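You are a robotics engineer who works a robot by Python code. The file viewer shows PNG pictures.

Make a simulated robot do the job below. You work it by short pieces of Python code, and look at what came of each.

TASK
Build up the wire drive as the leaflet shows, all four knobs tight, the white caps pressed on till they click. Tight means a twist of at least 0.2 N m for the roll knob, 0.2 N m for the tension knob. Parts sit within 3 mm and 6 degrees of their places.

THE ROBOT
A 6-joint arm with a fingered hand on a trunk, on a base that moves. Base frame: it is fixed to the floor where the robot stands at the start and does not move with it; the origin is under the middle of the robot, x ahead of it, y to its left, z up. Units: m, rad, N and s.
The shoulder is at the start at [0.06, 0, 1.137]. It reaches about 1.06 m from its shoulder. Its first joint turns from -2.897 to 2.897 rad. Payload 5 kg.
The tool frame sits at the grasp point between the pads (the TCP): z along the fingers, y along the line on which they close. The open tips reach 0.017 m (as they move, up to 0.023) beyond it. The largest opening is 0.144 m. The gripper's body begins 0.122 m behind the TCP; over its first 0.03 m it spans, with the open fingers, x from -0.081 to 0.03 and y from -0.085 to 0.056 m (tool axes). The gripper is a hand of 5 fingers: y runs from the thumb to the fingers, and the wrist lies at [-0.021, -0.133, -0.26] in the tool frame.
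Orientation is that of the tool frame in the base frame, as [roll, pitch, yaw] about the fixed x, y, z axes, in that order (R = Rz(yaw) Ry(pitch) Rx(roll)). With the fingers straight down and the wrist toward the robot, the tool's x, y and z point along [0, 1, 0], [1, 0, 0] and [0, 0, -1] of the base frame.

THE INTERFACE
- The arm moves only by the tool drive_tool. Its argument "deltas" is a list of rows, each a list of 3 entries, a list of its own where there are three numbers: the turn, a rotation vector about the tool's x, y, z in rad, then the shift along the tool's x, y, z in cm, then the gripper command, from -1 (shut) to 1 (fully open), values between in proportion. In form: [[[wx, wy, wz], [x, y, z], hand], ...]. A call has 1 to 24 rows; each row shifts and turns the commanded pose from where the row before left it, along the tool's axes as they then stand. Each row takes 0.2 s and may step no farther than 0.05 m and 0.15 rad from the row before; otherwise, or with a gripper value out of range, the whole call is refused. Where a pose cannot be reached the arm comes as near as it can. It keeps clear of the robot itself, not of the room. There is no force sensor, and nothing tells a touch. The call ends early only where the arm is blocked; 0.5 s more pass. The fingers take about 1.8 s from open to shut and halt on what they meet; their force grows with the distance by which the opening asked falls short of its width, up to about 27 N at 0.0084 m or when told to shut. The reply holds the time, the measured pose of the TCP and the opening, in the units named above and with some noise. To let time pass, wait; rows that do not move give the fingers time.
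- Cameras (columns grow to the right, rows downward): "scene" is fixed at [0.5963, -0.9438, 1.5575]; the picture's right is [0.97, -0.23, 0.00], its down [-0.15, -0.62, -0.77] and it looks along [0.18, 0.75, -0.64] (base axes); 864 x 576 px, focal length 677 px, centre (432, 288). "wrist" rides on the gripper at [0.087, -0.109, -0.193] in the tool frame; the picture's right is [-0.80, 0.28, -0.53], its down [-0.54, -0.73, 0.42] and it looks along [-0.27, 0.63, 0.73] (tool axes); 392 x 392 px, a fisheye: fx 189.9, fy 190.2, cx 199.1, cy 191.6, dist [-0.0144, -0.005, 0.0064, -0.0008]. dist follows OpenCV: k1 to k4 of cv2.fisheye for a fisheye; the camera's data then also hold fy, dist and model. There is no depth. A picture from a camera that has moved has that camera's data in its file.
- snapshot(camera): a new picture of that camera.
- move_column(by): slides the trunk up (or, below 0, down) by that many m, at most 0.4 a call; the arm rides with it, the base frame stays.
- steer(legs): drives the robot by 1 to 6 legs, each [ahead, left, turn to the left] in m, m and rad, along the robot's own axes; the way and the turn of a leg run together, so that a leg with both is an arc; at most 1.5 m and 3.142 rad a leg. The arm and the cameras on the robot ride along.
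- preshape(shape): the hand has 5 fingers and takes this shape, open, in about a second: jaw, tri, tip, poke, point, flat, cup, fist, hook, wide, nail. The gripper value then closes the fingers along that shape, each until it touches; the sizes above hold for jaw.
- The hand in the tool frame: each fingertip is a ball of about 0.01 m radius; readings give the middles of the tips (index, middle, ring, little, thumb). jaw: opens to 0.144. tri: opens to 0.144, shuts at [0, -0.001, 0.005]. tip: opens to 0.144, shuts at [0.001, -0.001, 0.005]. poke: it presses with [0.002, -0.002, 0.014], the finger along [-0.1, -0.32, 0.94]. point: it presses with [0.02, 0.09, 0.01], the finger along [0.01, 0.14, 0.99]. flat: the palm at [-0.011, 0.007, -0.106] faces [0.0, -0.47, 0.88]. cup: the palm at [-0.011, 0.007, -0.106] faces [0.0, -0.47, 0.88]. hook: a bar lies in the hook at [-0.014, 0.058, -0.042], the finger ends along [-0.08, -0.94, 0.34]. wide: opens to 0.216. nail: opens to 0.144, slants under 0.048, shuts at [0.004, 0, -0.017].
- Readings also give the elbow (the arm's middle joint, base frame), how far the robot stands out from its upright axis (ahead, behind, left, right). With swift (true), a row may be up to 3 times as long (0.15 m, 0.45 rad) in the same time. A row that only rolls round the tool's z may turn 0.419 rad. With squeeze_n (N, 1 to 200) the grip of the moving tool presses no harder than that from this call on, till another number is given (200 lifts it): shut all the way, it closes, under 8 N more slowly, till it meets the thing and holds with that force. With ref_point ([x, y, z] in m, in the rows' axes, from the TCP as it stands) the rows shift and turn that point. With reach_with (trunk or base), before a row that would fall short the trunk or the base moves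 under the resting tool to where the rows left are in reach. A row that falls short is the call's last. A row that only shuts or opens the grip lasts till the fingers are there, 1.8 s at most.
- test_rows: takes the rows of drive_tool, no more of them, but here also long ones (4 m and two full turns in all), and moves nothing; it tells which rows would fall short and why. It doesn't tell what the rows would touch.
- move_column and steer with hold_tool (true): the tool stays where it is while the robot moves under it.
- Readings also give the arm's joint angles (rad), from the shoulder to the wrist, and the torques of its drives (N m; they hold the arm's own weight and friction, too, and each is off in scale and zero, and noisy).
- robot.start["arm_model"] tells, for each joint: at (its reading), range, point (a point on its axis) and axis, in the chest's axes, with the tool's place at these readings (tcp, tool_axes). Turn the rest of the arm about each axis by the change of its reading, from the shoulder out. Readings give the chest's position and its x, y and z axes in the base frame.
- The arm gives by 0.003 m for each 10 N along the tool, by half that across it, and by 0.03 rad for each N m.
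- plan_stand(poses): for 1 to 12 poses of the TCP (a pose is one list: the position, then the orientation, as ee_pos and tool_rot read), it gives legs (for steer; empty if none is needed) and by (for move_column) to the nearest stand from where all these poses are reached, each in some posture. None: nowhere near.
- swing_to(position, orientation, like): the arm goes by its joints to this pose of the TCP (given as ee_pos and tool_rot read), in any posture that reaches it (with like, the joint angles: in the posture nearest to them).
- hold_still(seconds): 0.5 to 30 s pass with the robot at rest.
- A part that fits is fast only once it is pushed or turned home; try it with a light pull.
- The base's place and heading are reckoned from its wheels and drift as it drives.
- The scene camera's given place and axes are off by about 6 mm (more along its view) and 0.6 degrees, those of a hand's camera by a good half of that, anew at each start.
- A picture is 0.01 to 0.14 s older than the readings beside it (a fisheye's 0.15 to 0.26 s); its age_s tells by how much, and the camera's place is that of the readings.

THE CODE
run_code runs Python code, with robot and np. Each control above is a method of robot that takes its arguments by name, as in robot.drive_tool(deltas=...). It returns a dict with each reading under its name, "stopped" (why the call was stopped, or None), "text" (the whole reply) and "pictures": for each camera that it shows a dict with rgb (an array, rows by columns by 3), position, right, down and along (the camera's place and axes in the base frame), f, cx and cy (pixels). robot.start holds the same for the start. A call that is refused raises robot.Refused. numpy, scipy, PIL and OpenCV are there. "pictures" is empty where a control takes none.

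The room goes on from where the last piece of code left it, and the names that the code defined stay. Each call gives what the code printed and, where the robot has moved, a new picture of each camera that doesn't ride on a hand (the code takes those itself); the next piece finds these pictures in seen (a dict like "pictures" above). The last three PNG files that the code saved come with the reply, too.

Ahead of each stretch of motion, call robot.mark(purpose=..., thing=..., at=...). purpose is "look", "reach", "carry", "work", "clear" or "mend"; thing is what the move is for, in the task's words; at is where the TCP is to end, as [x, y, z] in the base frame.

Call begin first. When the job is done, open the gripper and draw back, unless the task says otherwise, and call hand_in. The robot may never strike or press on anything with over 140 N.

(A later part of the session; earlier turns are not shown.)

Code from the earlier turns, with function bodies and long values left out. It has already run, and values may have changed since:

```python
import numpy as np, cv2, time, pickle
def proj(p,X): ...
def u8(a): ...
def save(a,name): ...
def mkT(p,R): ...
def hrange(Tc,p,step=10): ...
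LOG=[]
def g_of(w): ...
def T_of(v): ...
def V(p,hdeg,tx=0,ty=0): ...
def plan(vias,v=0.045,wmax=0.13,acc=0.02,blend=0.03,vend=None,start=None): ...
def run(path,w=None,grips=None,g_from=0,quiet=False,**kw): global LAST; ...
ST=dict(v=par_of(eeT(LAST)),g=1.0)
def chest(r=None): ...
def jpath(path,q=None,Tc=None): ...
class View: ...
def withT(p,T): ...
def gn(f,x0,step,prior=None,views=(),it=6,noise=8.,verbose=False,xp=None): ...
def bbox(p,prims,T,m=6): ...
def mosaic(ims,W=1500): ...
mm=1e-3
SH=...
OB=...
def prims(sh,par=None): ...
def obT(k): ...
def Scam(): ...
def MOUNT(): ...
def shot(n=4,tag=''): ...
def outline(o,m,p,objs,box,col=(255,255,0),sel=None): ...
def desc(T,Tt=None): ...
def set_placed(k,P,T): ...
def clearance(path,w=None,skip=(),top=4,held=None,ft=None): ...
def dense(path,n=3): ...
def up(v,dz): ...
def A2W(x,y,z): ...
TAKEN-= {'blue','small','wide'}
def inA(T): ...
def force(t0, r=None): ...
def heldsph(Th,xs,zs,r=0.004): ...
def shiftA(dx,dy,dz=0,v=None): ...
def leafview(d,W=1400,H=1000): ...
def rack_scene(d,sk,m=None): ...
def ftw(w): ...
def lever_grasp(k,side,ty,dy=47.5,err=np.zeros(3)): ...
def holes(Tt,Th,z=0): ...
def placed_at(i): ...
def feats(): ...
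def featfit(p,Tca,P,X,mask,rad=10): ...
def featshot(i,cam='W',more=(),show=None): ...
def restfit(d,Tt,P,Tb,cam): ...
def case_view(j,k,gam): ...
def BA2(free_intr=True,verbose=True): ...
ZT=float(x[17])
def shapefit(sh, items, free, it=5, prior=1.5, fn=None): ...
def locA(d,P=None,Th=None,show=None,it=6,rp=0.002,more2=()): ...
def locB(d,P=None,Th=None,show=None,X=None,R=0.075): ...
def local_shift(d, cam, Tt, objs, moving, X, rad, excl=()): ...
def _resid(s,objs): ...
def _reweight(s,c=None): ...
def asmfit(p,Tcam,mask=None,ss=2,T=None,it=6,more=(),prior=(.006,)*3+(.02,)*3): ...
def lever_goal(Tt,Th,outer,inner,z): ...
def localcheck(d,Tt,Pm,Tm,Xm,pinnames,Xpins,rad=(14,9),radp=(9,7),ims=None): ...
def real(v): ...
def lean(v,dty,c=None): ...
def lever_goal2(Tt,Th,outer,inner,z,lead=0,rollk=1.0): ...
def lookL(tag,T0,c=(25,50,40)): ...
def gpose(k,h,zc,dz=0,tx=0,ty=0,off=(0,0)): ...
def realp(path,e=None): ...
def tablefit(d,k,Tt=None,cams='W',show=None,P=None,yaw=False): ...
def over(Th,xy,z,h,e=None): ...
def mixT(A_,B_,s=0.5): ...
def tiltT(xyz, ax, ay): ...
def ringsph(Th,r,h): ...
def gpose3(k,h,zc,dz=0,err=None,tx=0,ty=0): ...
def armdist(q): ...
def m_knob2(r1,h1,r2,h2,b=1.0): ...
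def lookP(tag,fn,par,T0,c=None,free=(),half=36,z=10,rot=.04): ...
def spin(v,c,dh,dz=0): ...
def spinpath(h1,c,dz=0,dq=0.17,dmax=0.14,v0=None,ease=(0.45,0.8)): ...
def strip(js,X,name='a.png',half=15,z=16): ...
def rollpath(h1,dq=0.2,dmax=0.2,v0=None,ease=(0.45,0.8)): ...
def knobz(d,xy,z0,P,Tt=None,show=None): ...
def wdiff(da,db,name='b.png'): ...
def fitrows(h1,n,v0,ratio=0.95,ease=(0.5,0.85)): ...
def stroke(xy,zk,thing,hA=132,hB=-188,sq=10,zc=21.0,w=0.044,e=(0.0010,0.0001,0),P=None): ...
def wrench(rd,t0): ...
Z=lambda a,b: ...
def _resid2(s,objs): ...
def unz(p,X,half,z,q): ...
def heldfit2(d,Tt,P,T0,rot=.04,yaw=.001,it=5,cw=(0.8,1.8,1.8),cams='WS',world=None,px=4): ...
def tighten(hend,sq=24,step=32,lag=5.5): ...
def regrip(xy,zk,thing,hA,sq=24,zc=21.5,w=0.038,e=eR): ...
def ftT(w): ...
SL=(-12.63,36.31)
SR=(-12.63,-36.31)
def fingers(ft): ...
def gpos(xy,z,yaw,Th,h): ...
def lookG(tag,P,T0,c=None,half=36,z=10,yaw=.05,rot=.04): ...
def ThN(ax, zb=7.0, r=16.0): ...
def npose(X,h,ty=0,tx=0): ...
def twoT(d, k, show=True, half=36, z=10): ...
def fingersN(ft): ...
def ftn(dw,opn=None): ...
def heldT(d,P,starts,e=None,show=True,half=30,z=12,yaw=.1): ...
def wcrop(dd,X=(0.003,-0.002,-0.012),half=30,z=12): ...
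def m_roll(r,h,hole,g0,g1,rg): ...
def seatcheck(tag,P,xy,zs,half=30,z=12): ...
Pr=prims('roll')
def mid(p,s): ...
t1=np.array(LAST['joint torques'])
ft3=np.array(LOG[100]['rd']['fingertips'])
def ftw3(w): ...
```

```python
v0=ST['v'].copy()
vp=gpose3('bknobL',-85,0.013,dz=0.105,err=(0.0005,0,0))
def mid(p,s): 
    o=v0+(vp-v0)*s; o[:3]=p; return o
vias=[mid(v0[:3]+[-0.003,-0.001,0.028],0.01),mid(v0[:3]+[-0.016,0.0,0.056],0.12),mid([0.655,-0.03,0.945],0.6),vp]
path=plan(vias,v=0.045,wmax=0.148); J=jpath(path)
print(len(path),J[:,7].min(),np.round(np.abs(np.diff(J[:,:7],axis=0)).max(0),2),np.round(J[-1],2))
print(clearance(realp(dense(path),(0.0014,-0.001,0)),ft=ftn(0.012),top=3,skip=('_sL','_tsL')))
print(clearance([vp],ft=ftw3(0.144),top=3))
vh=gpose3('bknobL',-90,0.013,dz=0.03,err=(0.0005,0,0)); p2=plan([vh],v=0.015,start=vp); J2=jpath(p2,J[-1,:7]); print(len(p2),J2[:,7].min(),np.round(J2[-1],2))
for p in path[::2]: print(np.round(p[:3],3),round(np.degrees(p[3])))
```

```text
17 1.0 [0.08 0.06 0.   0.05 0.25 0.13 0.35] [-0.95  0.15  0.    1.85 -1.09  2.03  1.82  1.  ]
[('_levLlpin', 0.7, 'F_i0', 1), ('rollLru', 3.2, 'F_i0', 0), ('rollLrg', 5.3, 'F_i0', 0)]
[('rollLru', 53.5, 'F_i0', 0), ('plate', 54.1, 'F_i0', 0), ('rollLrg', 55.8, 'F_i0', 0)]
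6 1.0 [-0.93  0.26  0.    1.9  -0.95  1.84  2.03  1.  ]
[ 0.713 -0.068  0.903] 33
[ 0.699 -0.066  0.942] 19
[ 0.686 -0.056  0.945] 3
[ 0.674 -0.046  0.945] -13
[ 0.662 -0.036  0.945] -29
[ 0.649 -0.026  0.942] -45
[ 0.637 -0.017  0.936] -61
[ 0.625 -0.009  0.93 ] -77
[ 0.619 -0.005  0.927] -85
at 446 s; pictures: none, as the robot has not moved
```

```python
vias=[mid(v0[:3]+[-0.003,0.0,0.026],0.0),mid(v0[:3]+[-0.016,0.0,0.056],0.12),mid([0.655,-0.03,0.945],0.6),vp]
path=plan(vias,v=0.045,wmax=0.148)
print(clearance(realp(dense(path),(0.0014,-0.001,0)),ft=ftn(0.012),top=3,skip=('_sL','_tsL')))
robot.mark(purpose='reach',thing='black roll knob',at=vh[:3].tolist())
run(path,grips=[g_of(0.041)]*4+[g_of(0.12)]*(len(path)-4),squeeze_n=16)
LAST=robot.preshape(shape='tri'); ST['g']=1.0
p2=plan([vh],v=0.013); print(len(p2))
run(p2,w=0.036,squeeze_n=16)
SH['bknob']=(m_knob2,[13.5,9.0,12.2,18.0,1.0]); Pb=prims('bknob')
d=shot(5,'over bknobL'); Te,Tb,B=twoT(d,'bknobL',half=40,z=9)
```

```text
[('_levLlpin', 0.7, 'F_i0', 0), ('rollLru', 3.2, 'F_i0', 0), ('rollLrg', 5.3, 'F_i0', 0)]
t=450.1 pos=[ 0.6196 -0.0038  0.9273] h=-85.0 tilt=(-0.26,0.40) err_mm=[0.6 0.9 0.3] err_h=-0.02 w=0.1203 idx=[-0.0002  0.0702  0.005 ] th=[-0.0001 -0.0717  0.0041] stop=None
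6
t=453.1 pos=[ 0.6206 -0.0054  0.8504] h=-90.0 tilt=(-0.15,-0.17) err_mm=[ 1.6 -0.7 -1.6] err_h=0.00 w=0.0427 idx=[0.0124 0.0294 0.006 ] th=[ 0.0007 -0.0321  0.0037] stop=None
bknobL W [ 0.6208 -0.0036] moved [2.  1.9] e 1.9
bknobL S [ 0.6188 -0.0056] moved [-0.1 -0.1] e 2.9
X [ 0.6203 -0.0042 -0.0014] miss 1.6 tool xyz [-0.27 -1.15 47.25] tilt(axis in tool x,y) [0. 0.] yaw 90.0
at 453 s; pictures: scene, a.png
```

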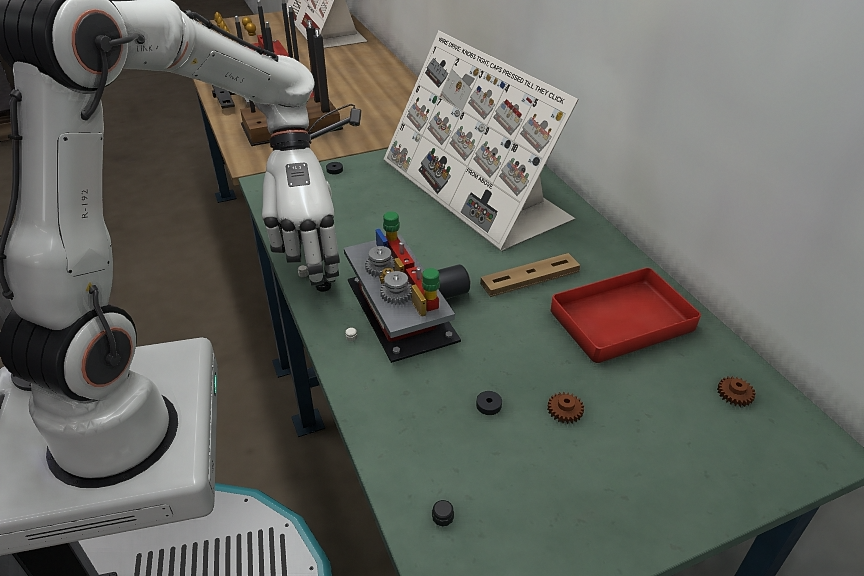

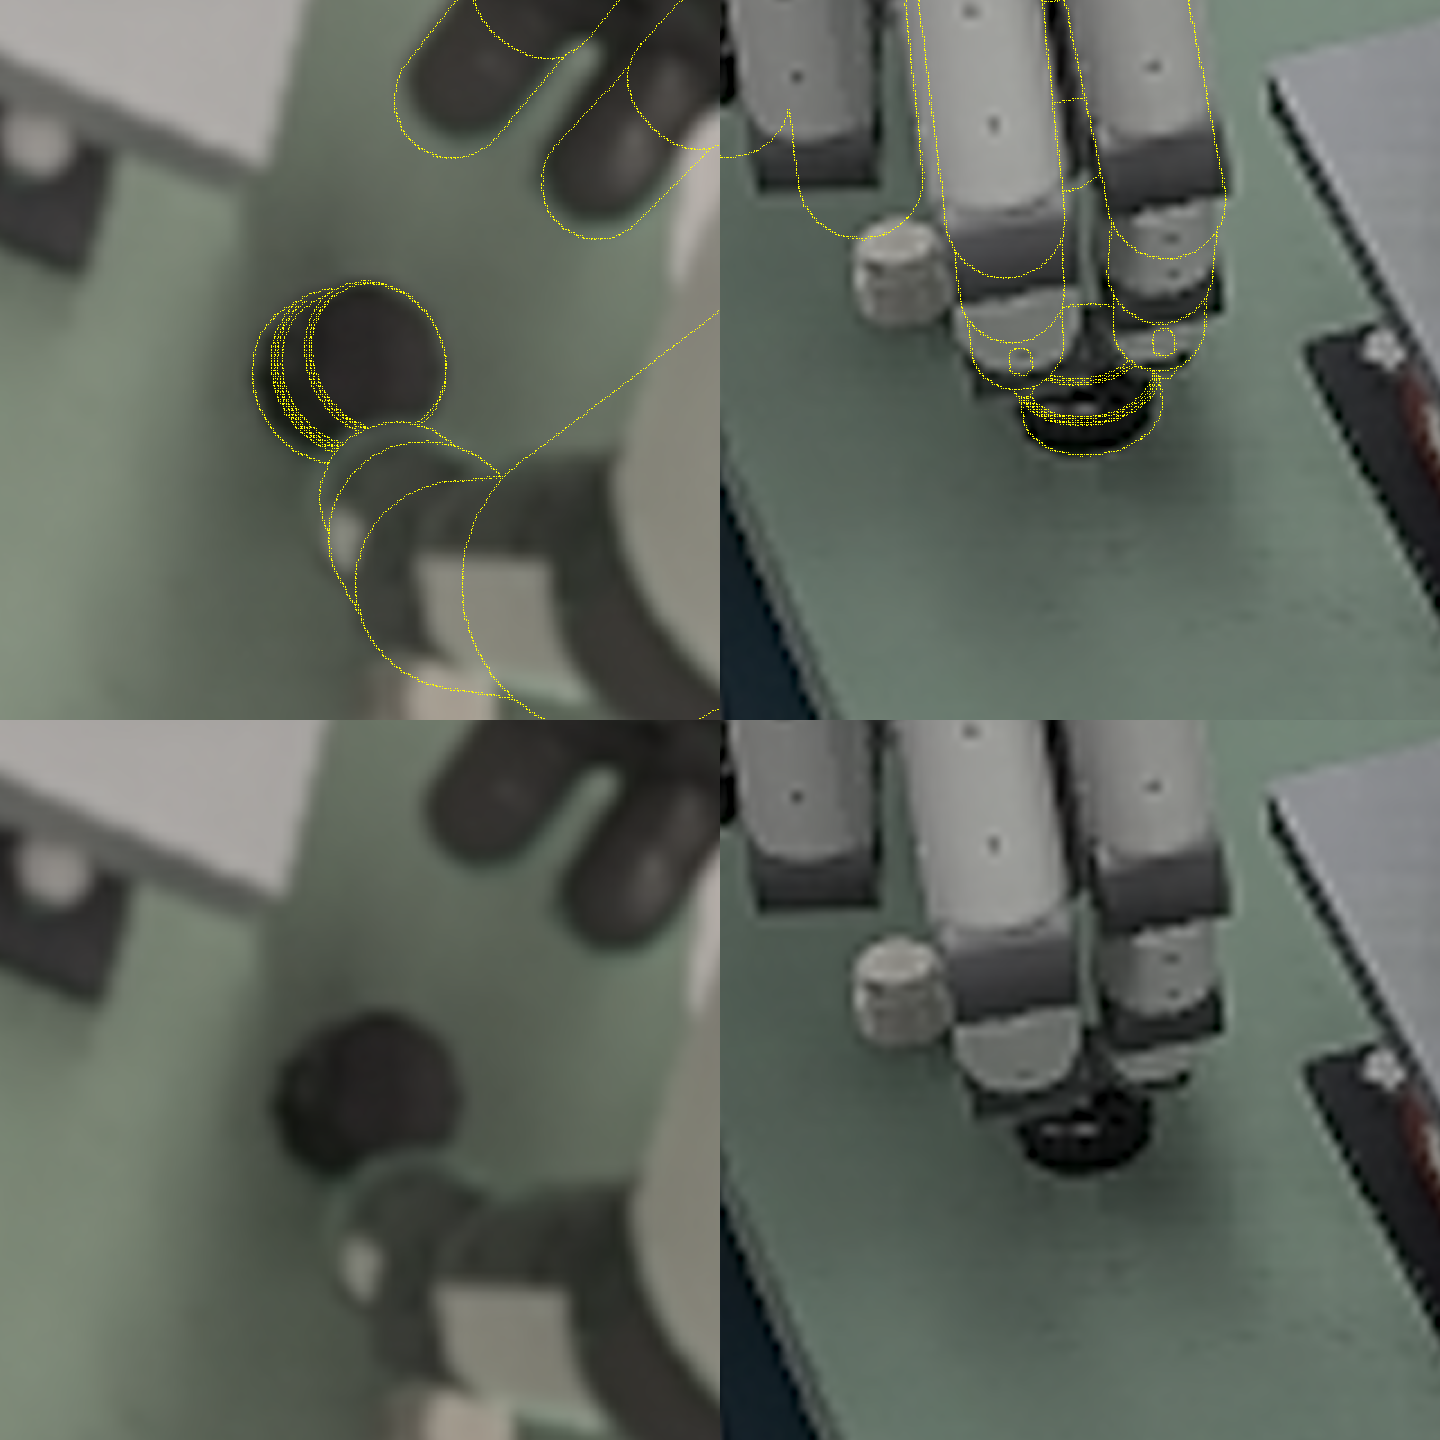

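```python
v0=ST['v'].copy(); R=T_of(v0)[:3,:3]; vg=v0.copy(); vg[:3]+=R@np.array([-0.3,-1.3,31.0])*mm; t0=np.array(LAST['joint torques'])
run([v0+(vg-v0)*s for s in (0.4,0.8,0.96,1)],w=0.036,squeeze_n=16); print(force(t0)); t1=np.array(LAST['joint torques'])
d=shot(4,'around bknobL'); OB['bknobL'][1:3]=[0.6195,-0.005]; Te,Tb,B=twoT(d,'bknobL',half=40,z=9)
```

```text
t=454.3 pos=[ 0.6199 -0.0021  0.8213] h=-90.0 tilt=(-0.26,-0.17) err_mm=[1.2 1.3 0.3] err_h=0.00 w=0.0363 idx=[0.0128 0.0285 0.006 ] th=[-0.0002 -0.0297  0.0034] stop=None
[0.2 0.1 0.8]
bknobL W [ 0.62   -0.0024] moved [0.5 2.6] e 2.4
bknobL S [ 0.6108 -0.0125] moved [-8.7 -7.5] e 2.8
X [ 0.6172 -0.0059 -0.0066] miss 6.5 tool xyz [-2.67  3.82 23.33] tilt(axis in tool x,y) [0. 0.] yaw 90.0
at 454 s; pictures: scene, a.png
```

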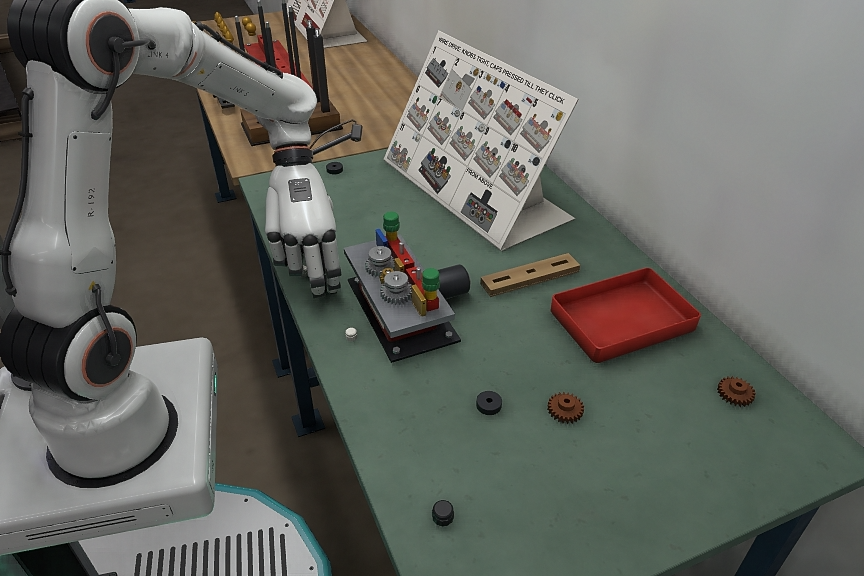

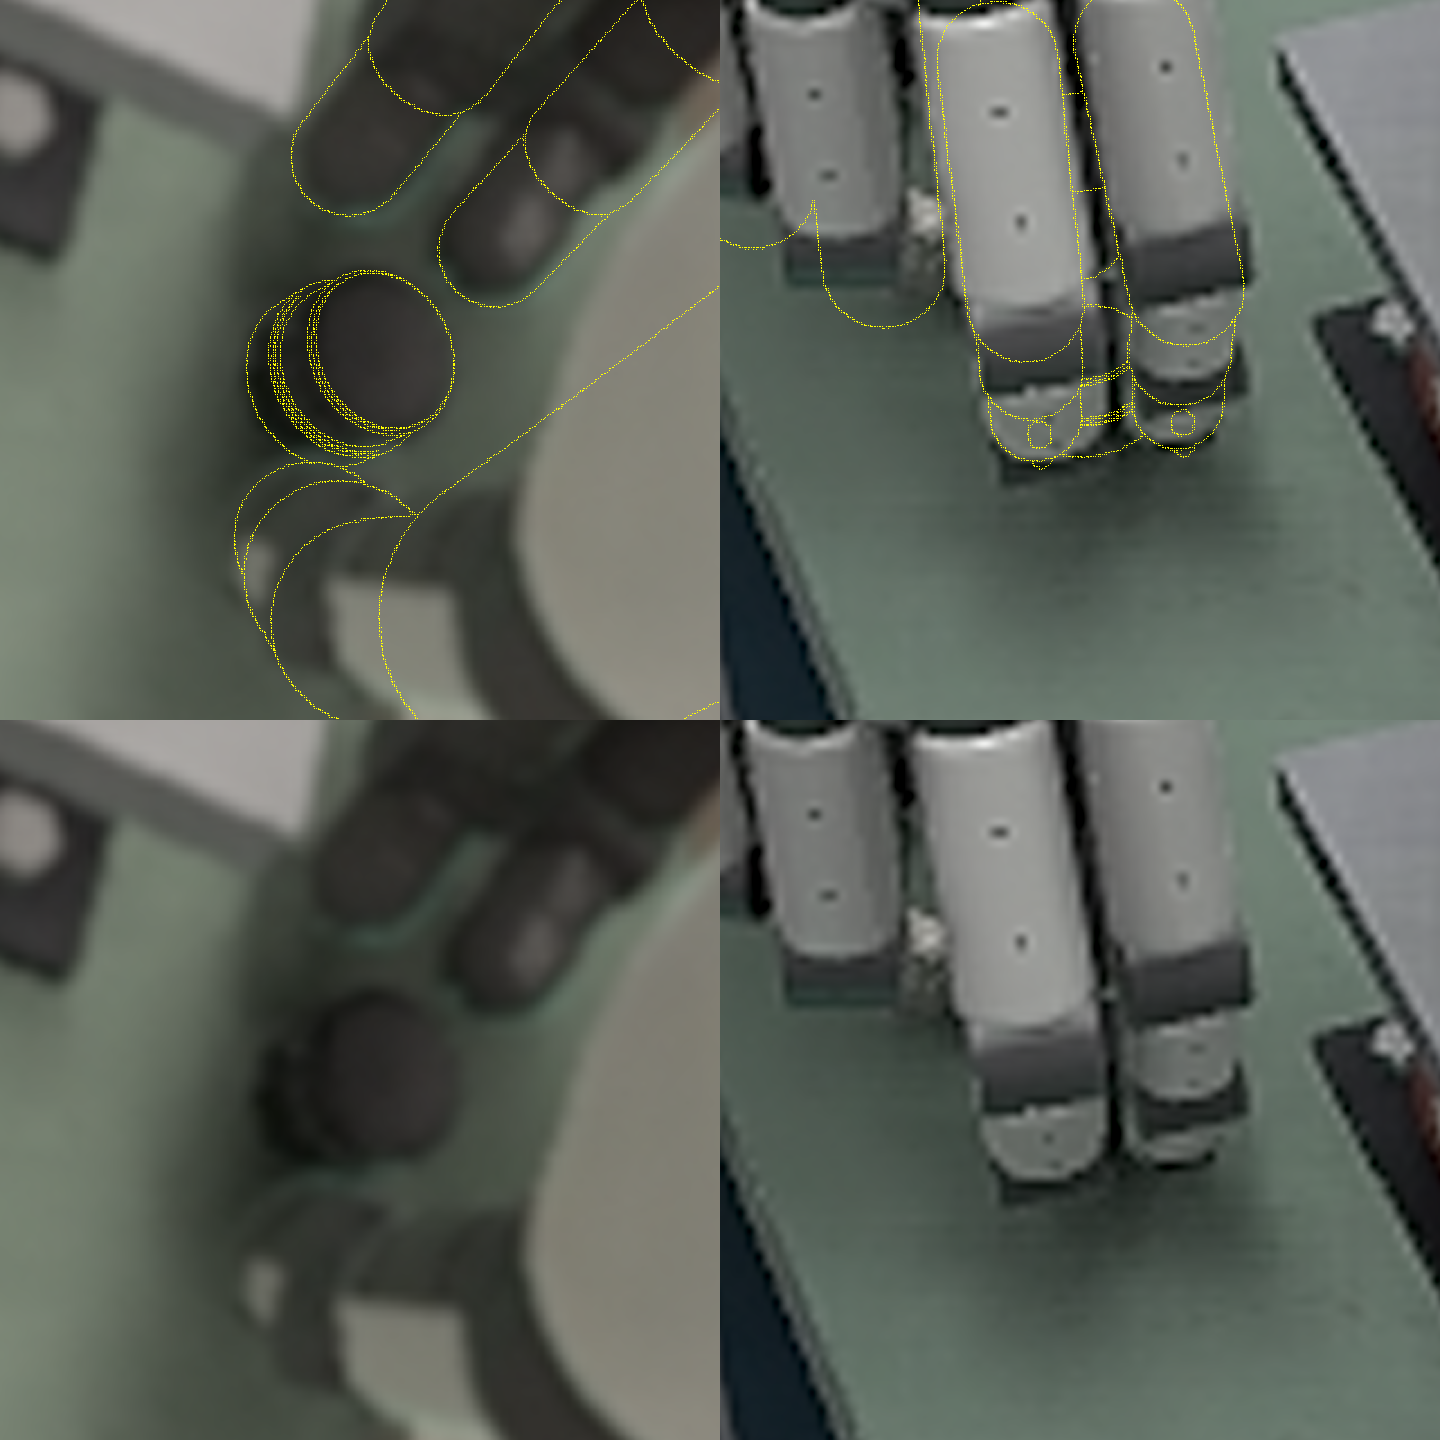

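```python
vg=ST['v'].copy(); vg[:3]+=T_of(vg)[:3,:3]@np.array([-0.3,0.7,1.6])*mm
run([vg],w=0,squeeze_n=16); print(force(t1),np.round(np.array(LAST['fingertips'])[[0,1,4]]*1000,1).ravel())
LAST=robot.hold_still(seconds=0.8); print(LAST['width'],force(t1),np.round(np.array(LAST['fingertips'])[[0,1,4]]*1000,1).ravel())
dg=shot(3,'bknobL gripped')
robot.mark(purpose='carry',thing='black roll knob',at=A2W(SL[0],SL[1],60).tolist())
run([up(ST['v'],0.004),up(ST['v'],0.014)],w=0,squeeze_n=16); print(np.round(np.array(LAST['fingertips'])[[0,1,4]]*1000,1).ravel())
d=shot(4,'bknobL lifted')
save(np.hstack([wcrop(dg,(0,0,0.008)),wcrop(d,(0,0,0.008))]),'a.png')
```

```text
t=455.0 pos=[ 0.6193 -0.003   0.8207] h=-90.0 tilt=(-0.15,-0.11) err_mm=[0.9 1.1 1.3] err_h=0.00 w=0.0240 idx=[0.0135 0.021  0.0062] th=[ 0.0004 -0.0236  0.0047] stop=None
[ 0.3  0.2 -1.3] [ 13.5  21.    6.2 -12.8  22.    4.6   0.4 -23.6   4.7]
0.0188 [ 0.   0.3 -0.3] [ 12.1  17.1   4.3 -12.3  19.7   5.7   0.1 -19.    4.7]
t=456.8 pos=[ 0.6199 -0.0028  0.834 ] h=-90.0 tilt=(-0.15,-0.17) err_mm=[1.5 1.3 0.6] err_h=0.00 w=0.0166 idx=[0.0116 0.0172 0.0064] th=[ 0.0007 -0.0195  0.0041] stop=None
[ 11.6  17.2   6.4 -11.9  17.8   4.5   0.7 -19.5   4.1]
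at 457 s; pictures: scene, a.png
```

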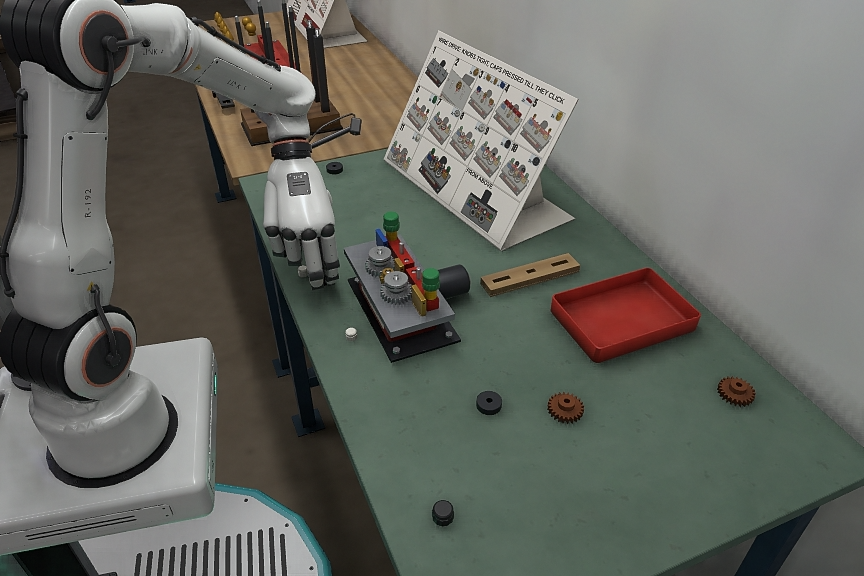

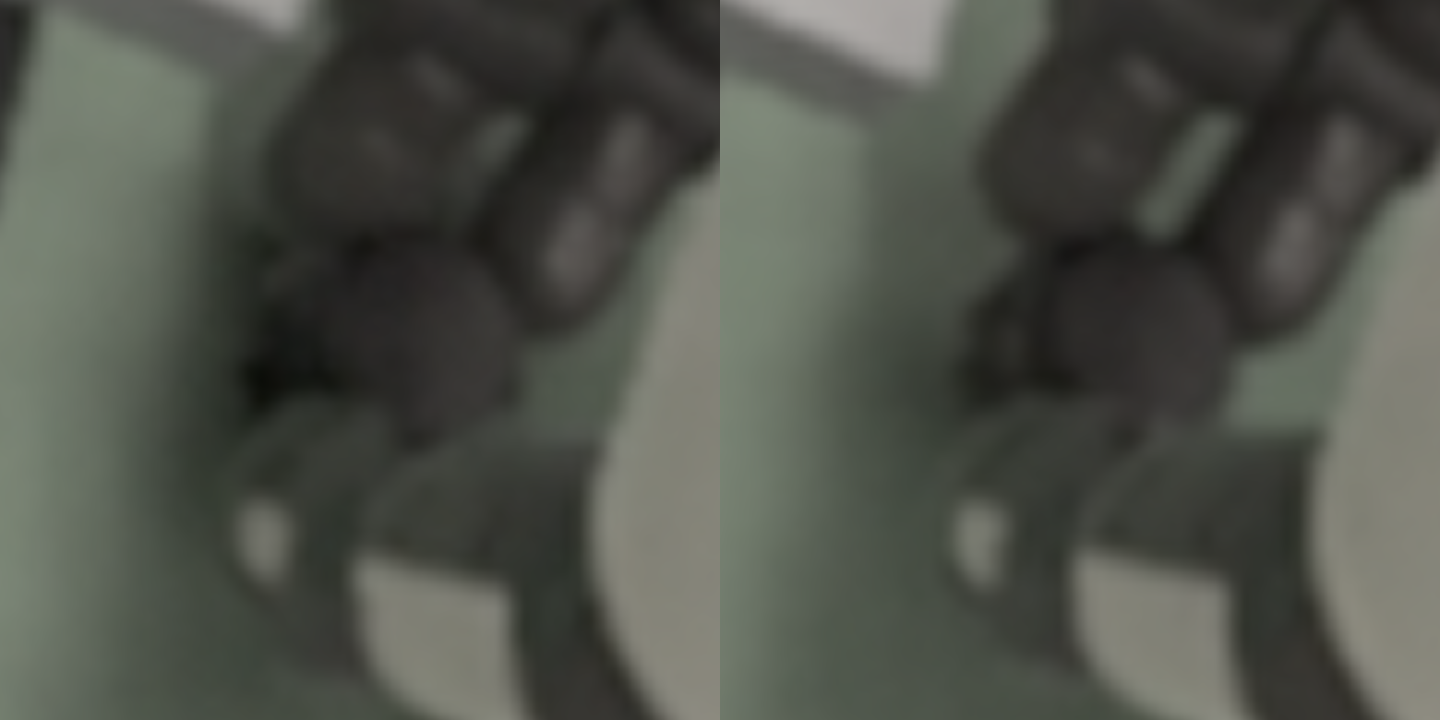

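```python
TAKEN.add('bknobL'); ftK=np.array(LAST['fingertips'])
Th=tiltT((0.0,1.0,18.0),0,1.0)
v0=ST['v'].copy()
ve=gpos(SL,43.5,35,Th,35); ve[:3]-=np.array([0.0012,0.0,-0.0004])
def mid(p,s): 
    o=v0+(ve-v0)*s; o[:3]=p; return o
vias=[mid(v0[:3]+[-0.004,0,0.06],0.1),mid([0.622,-0.008,0.94],0.35),mid(A2W(-45,50,78),0.8),mid(A2W(-16,37,70),0.98),ve]
path=plan(vias,v=0.04,wmax=0.148); J=jpath(path)
print(len(path),J[:,7].min(),np.round(np.abs(np.diff(J[:,:7],axis=0)).max(0),2)); cl=clearance(realp(dense(path))[3:],ft=ftK,held=ringsph(Th,13.5,18),top=5); print(cl)
if min(c[1] for c in cl)>3 and J[:,7].min()>0:
    robot.mark(purpose='carry',thing='black roll knob',at=ve[:3].tolist())
    run(path,w=0,squeeze_n=16); print(np.round(np.array(LAST['fingertips'])[[0,1,4]]*1000,1).ravel())
    d,Tt,Th1=lookG('bknobL over shaft',Pb,Th,yaw=.001,rot=.05,half=30,z=12)
```

```text
17 1.0 [0.1  0.08 0.   0.05 0.29 0.14 0.41]
[('_tsL', 8.3, 'held', 48), ('rollLru', 12.3, 'held', 48), ('gknobLk2', 13.5, 'F_i1', 48), ('gknobLk3', 13.5, 'F_i1', 48), ('_sL', 14.8, 'held', 48)]
t=460.6 pos=[ 0.7131 -0.0648  0.9334] h=35.2 tilt=(-1.12,-0.11) err_mm=[ 1.9 -0.6 -1.1] err_h=0.19 w=0.0161 idx=[0.0126 0.0157 0.0065] th=[ 0.0007 -0.0195  0.0041] stop=None
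[ 12.6  15.7   6.5 -11.9  17.8   4.5   0.7 -19.5   4.1]
vs cmd (mm,mrad): vis [ 2.  -1.5 -0.2 -1.   3.3  1.9] ee [ 1.9 -0.6 -1.1  3.3 -2.1 -2. ] cam [ 0.3  0.4  0.3  3.3 -1.1 -1.2]
inner shift [-0.02 -0.09] tool moves by [-0.02 -0.09 -0.01] n 2893
tool xyz [-0.1   3.01 16.81] tilt(axis in tool x,y) [-1.3 -5.5] yaw -0.1 dz -0.24 e 2.65
asm xyz [-10.37  35.34  44.91] tilt [-5.17 -3.93] yaw 24.80
at 461 s; pictures: scene, b.png
```

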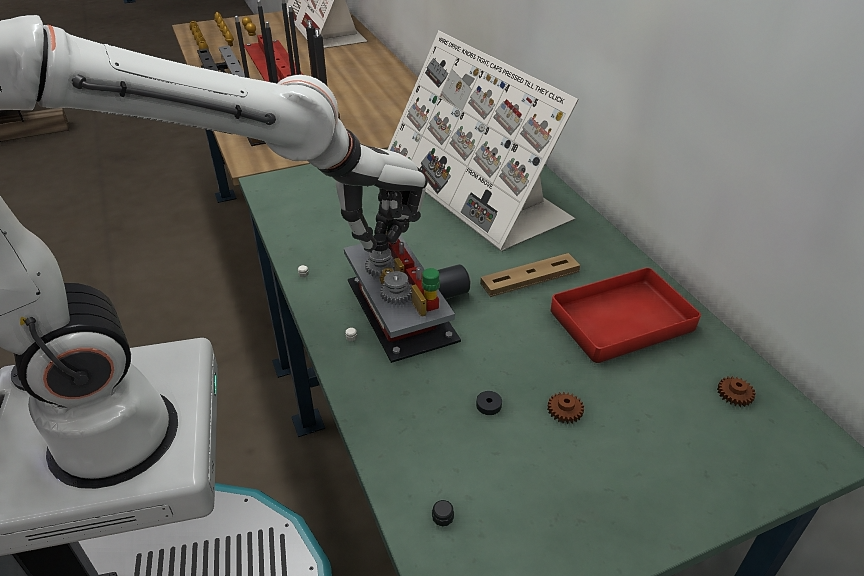

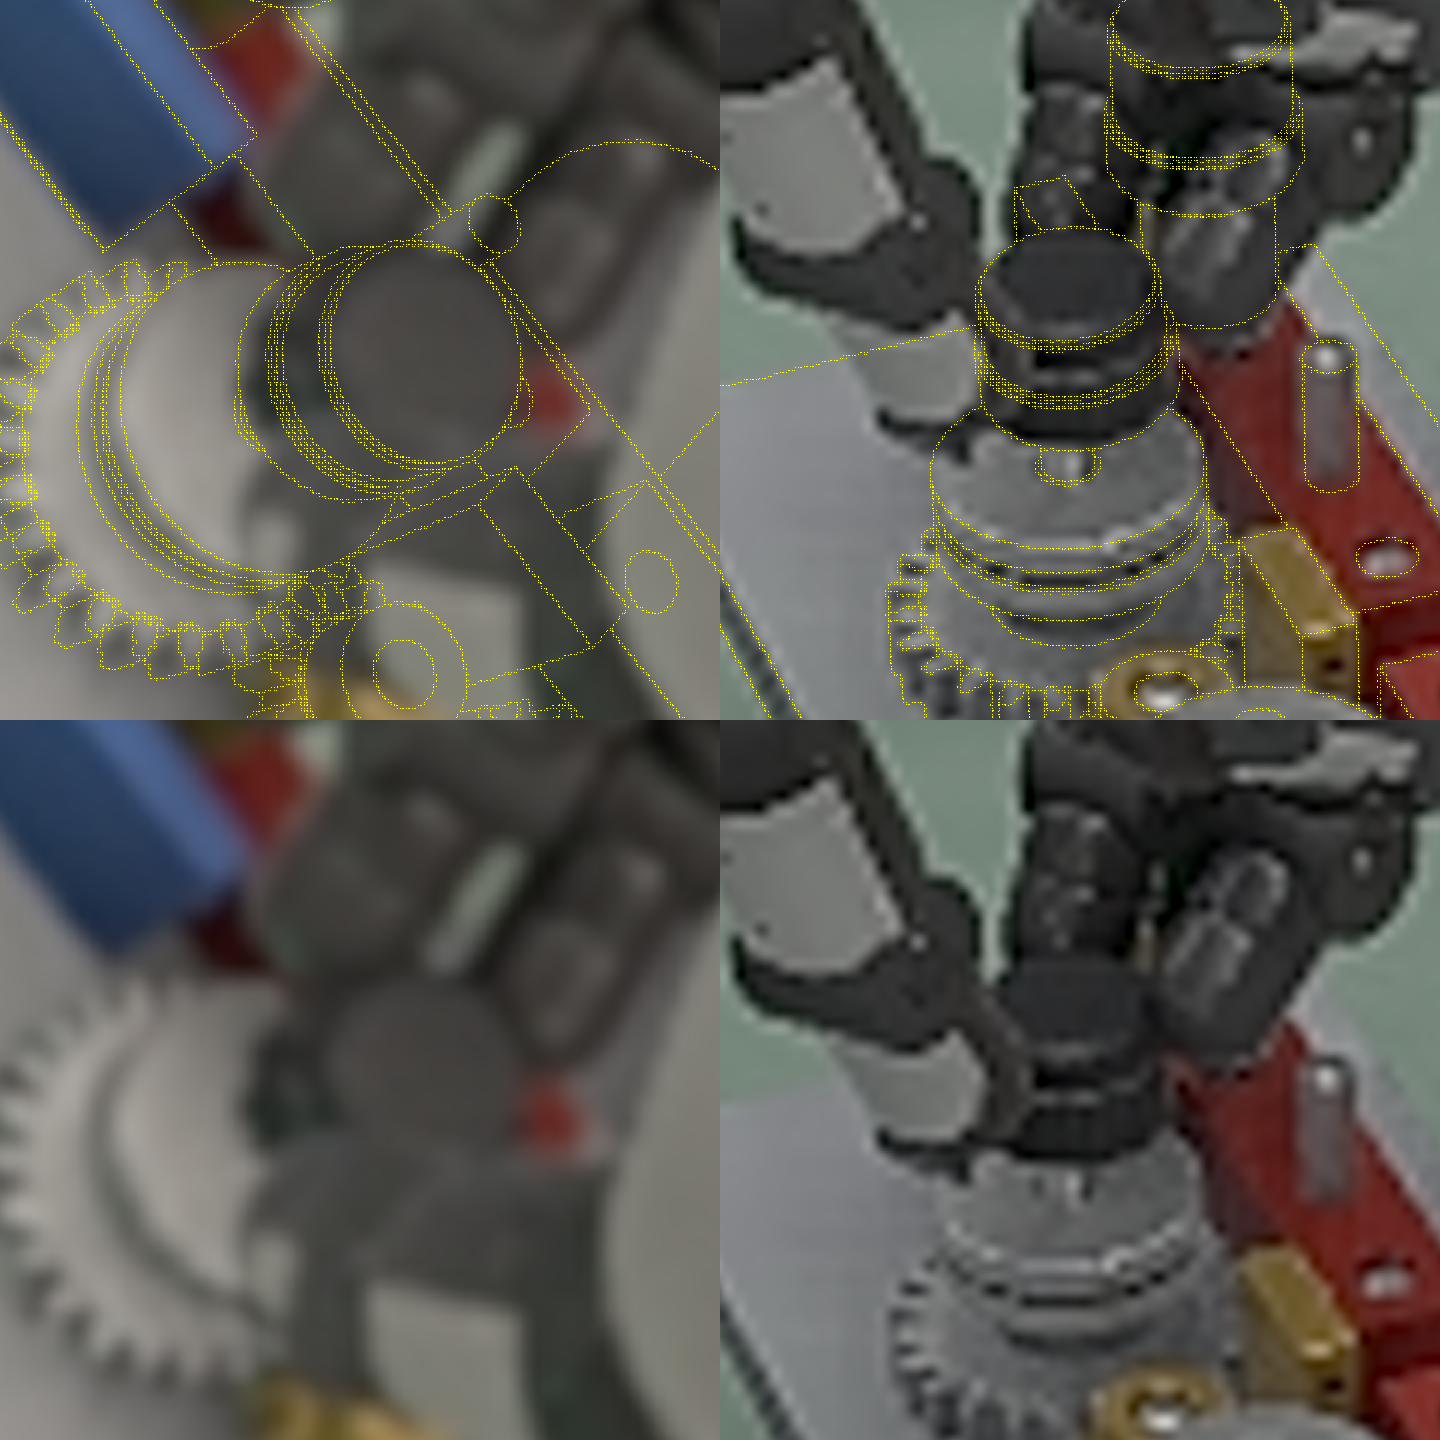

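```python
d=shot(16,'bknobL over shaft b'); Tt=locB(d,Pb,Th1)
def bright(p,uv,half,z,lo=15,hi=110):
    x0=int(round(uv[0]))-half; y0=int(round(uv[1]))-half
    M=np.array([[z,0,-x0*z+(z-1)/2],[0,z,-y0*z+(z-1)/2]],float)
    o=cv2.warpAffine(p['rgb'].astype(np.float32),M,(2*half*z,2*half*z),flags=cv2.INTER_CUBIC)
    return u8(255*np.clip((o-lo)/(hi-lo),0,1)**0.7).copy(),(lambda u:(np.asarray(u)-[x0,y0])*z+(z-1)/2)
def darkview(d,Tt,objs,c,half=18,z=20,name='b.png',lo=(20,8),hi=(110,90)):
    top=[];bot=[]
    for j,(cam,Tc) in enumerate((('W',Tt@MOUNT()),('S',Scam()))):
        uv=proj(withT(d[cam],Tc),c); o,m=bright(d[cam],uv,half,z,lo[j],hi[j]); bot.append(o.copy()); C=np.linalg.inv(Tc)
        outline(o,m,d[cam],[(P,C@T) for P,T in objs],(*(uv-half-1),*(uv+half+1))); top.append(o)
    save(np.vstack([np.hstack(top),np.hstack(bot)]),name)
darkview(d,Tt,[(Pb,Tt@Th1)],(Tt@Th1)[:3,3]+[0,0,0.008])
uv=proj(withT(d['S'],Scam()),np.array([0.7139,-0.4884,ZT+0.009])); o,m=bright(d['S'],uv,18,20,8,110); o2=o.copy(); outline(o,m,d['S'],[(Pb,np.linalg.inv(Scam())@obT('bknobR'))],(*(uv-19),*(uv+19))); save(np.hstack([o,o2]),'a.png')
```

```text
vs cmd (mm,mrad): vis [ 2.  -1.5 -0.3 -1.2  3.4  1.5] ee [ 1.9 -0.6 -1.1  3.3 -2.1 -2. ] cam [ 0.3  0.4  0.3  3.3 -1.1 -1.2]
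inner shift [-0.04 -0.11] tool moves by [-0.02 -0.12 -0.01] n 2899
at 461 s; pictures: b.png, a.png
```

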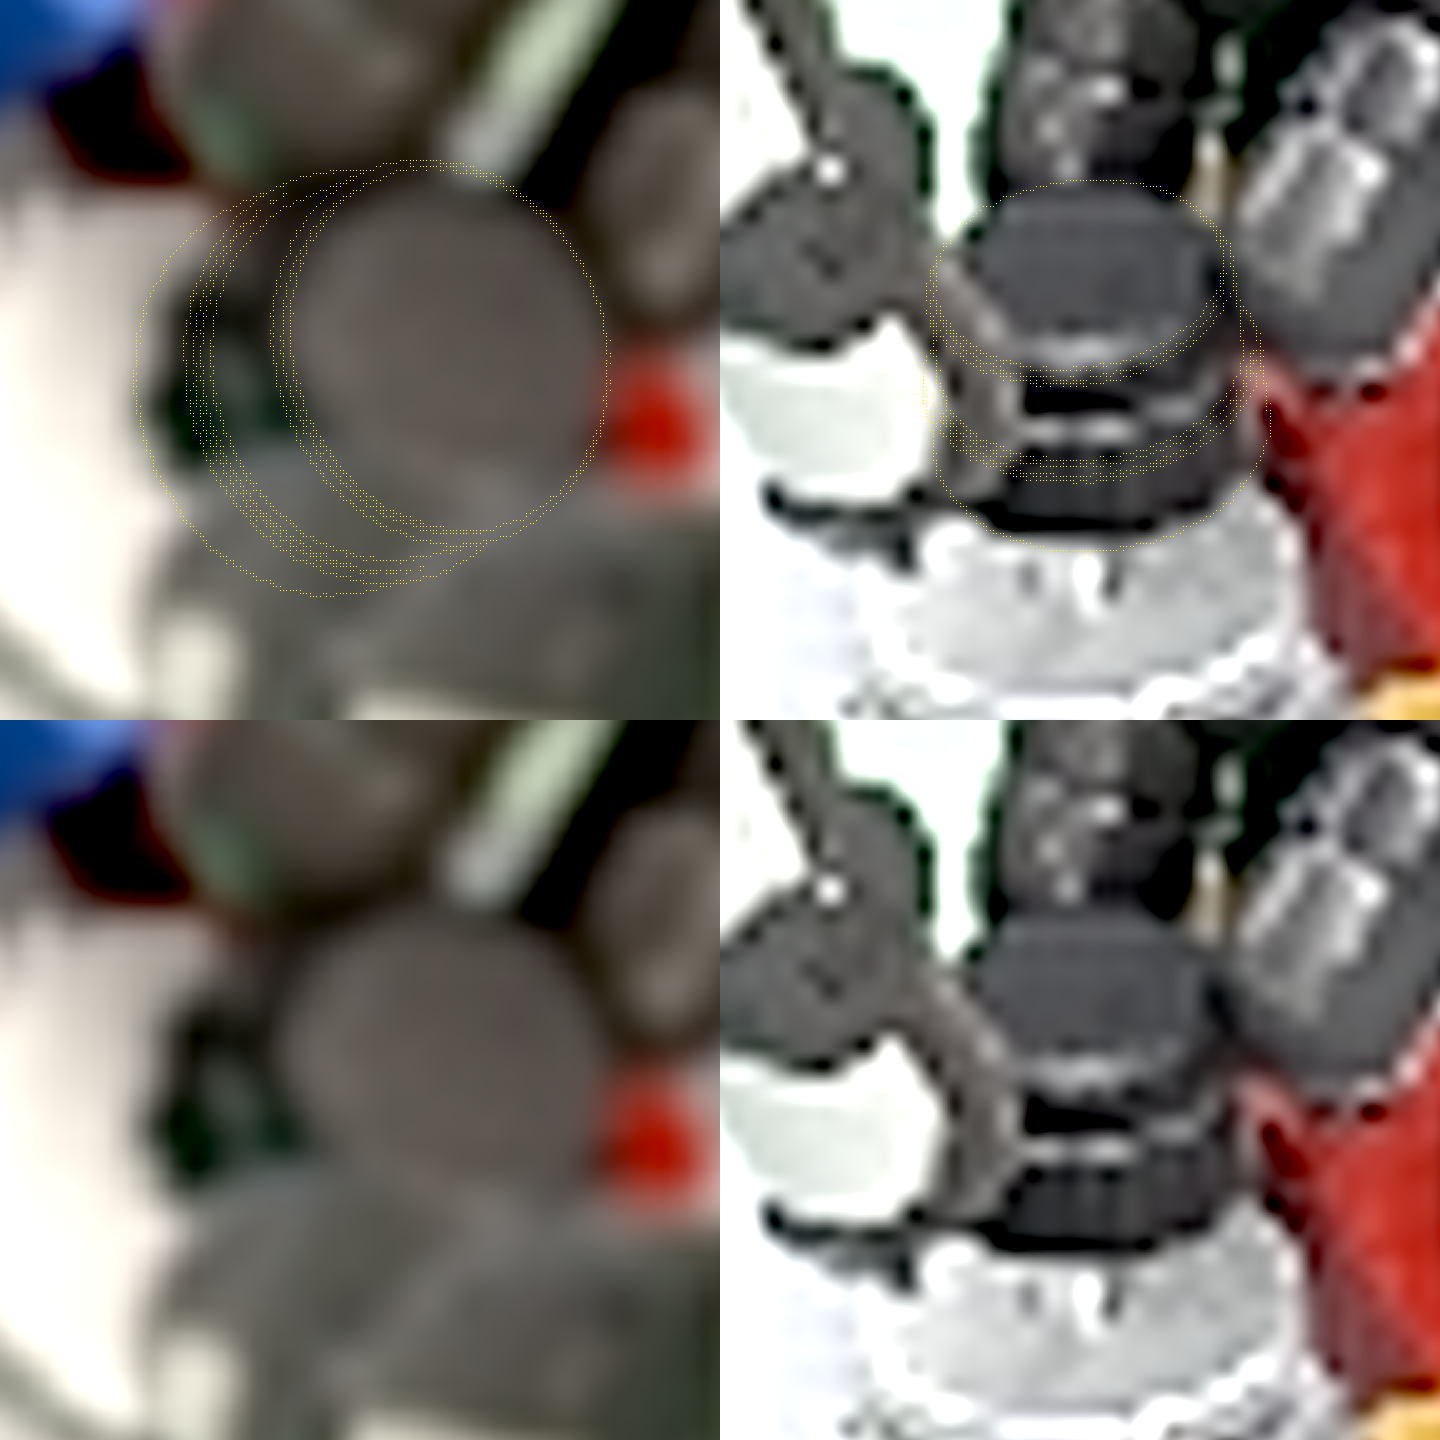

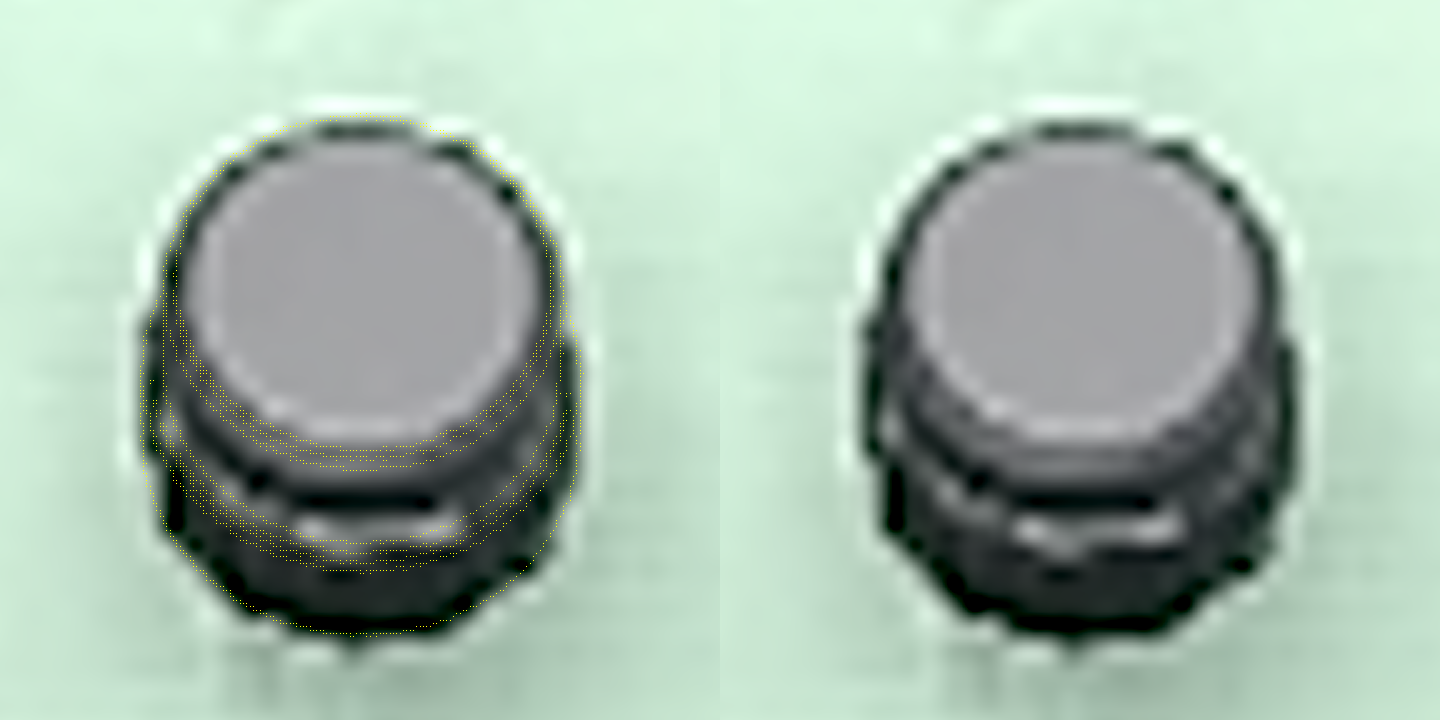

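```python
def m_knob3(r1,h1,r2,h2,b):
    return [('c','k1',0,0,0,0.7*mm,(r1-0.5)*mm),('c','k1',0,0,0.7*mm,(h1-0.9)*mm,r1*mm),('c','k4',0,0,(h1-0.9)*mm,h1*mm,(r1-0.5)*mm),('c','k2',0,0,h1*mm,(h2-b)*mm,r2*mm),('c','k3',0,0,(h2-b)*mm,h2*mm,(r2-0.7*b)*mm)]
par=[13.4,10.3,12.0,18.0,1.0]; C=np.linalg.inv(Scam()); Tb=obT('bknobR')
v=View(d['S'],bbox(withT(d['S'],Scam()),m_knob3(*par),Tb,8),ss=6); v.near([(m_knob3(*par),C@Tb)],5)
x,Cv,e=gn(lambda x:v.resid([(m_knob3(*x[2:6],1.0),C@Tb@mkT([x[0],x[1],0],np.eye(3)))]),np.r_[0,0,par[:4]],[3e-4,3e-4,.3,.3,.3,.3],[.003,.003,1,1,1,1],[v],it=8); print(np.round(x[:2]*1000,2),np.round(x[2:],2),e)
SH['bknob']=(m_knob3,[float(a) for a in x[2:6]]+[1.0]); Pb=prims('bknob'); res=[]
for T0,rot in ((tiltT((-0.4,1.4,17.5),0,0),.03),(Th1,.05),(tiltT((-0.4,0.5,17.5),0,3),.05)):
    T2,dz_,e,vs=heldfit2(d,Tt,Pb,T0,rot=rot,it=7); print(desc(T2),round(dz_,2),round(e,2),'|',inA(Tt@T2)); res.append(T2)
save(mosaic([v.show(6) for v in vs]),'a.png')
darkview(d,Tt,[(Pb,Tt@res[0])],(Tt@res[0])[:3,3]+[0,0,0.008])
```

```text
[-0.21 -0.66] [13.28 10.86 12.07 19.18] 3.1902239322662354
tool xyz [-0.75  2.27 17.02] tilt(axis in tool x,y) [-0.  -2.2] yaw -0.0 -0.53 2.54 | asm xyz [-10.75  34.46  44.62] tilt [-2.71 -1.39] yaw 24.87
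tool xyz [-0.71  2.83 17.18] tilt(axis in tool x,y) [ 0.4 -4. ] yaw -0.1 -0.59 2.41 | asm xyz [-10.25  34.72  44.47] tilt [-4.5  -1.77] yaw 24.81
tool xyz [-0.84  2.45 17.01] tilt(axis in tool x,y) [-0.  -3.2] yaw -0.0 -0.64 2.57 | asm xyz [-10.55  34.45  44.64] tilt [-3.55 -1.79] yaw 24.87
at 461 s; pictures: a.png, b.png
```

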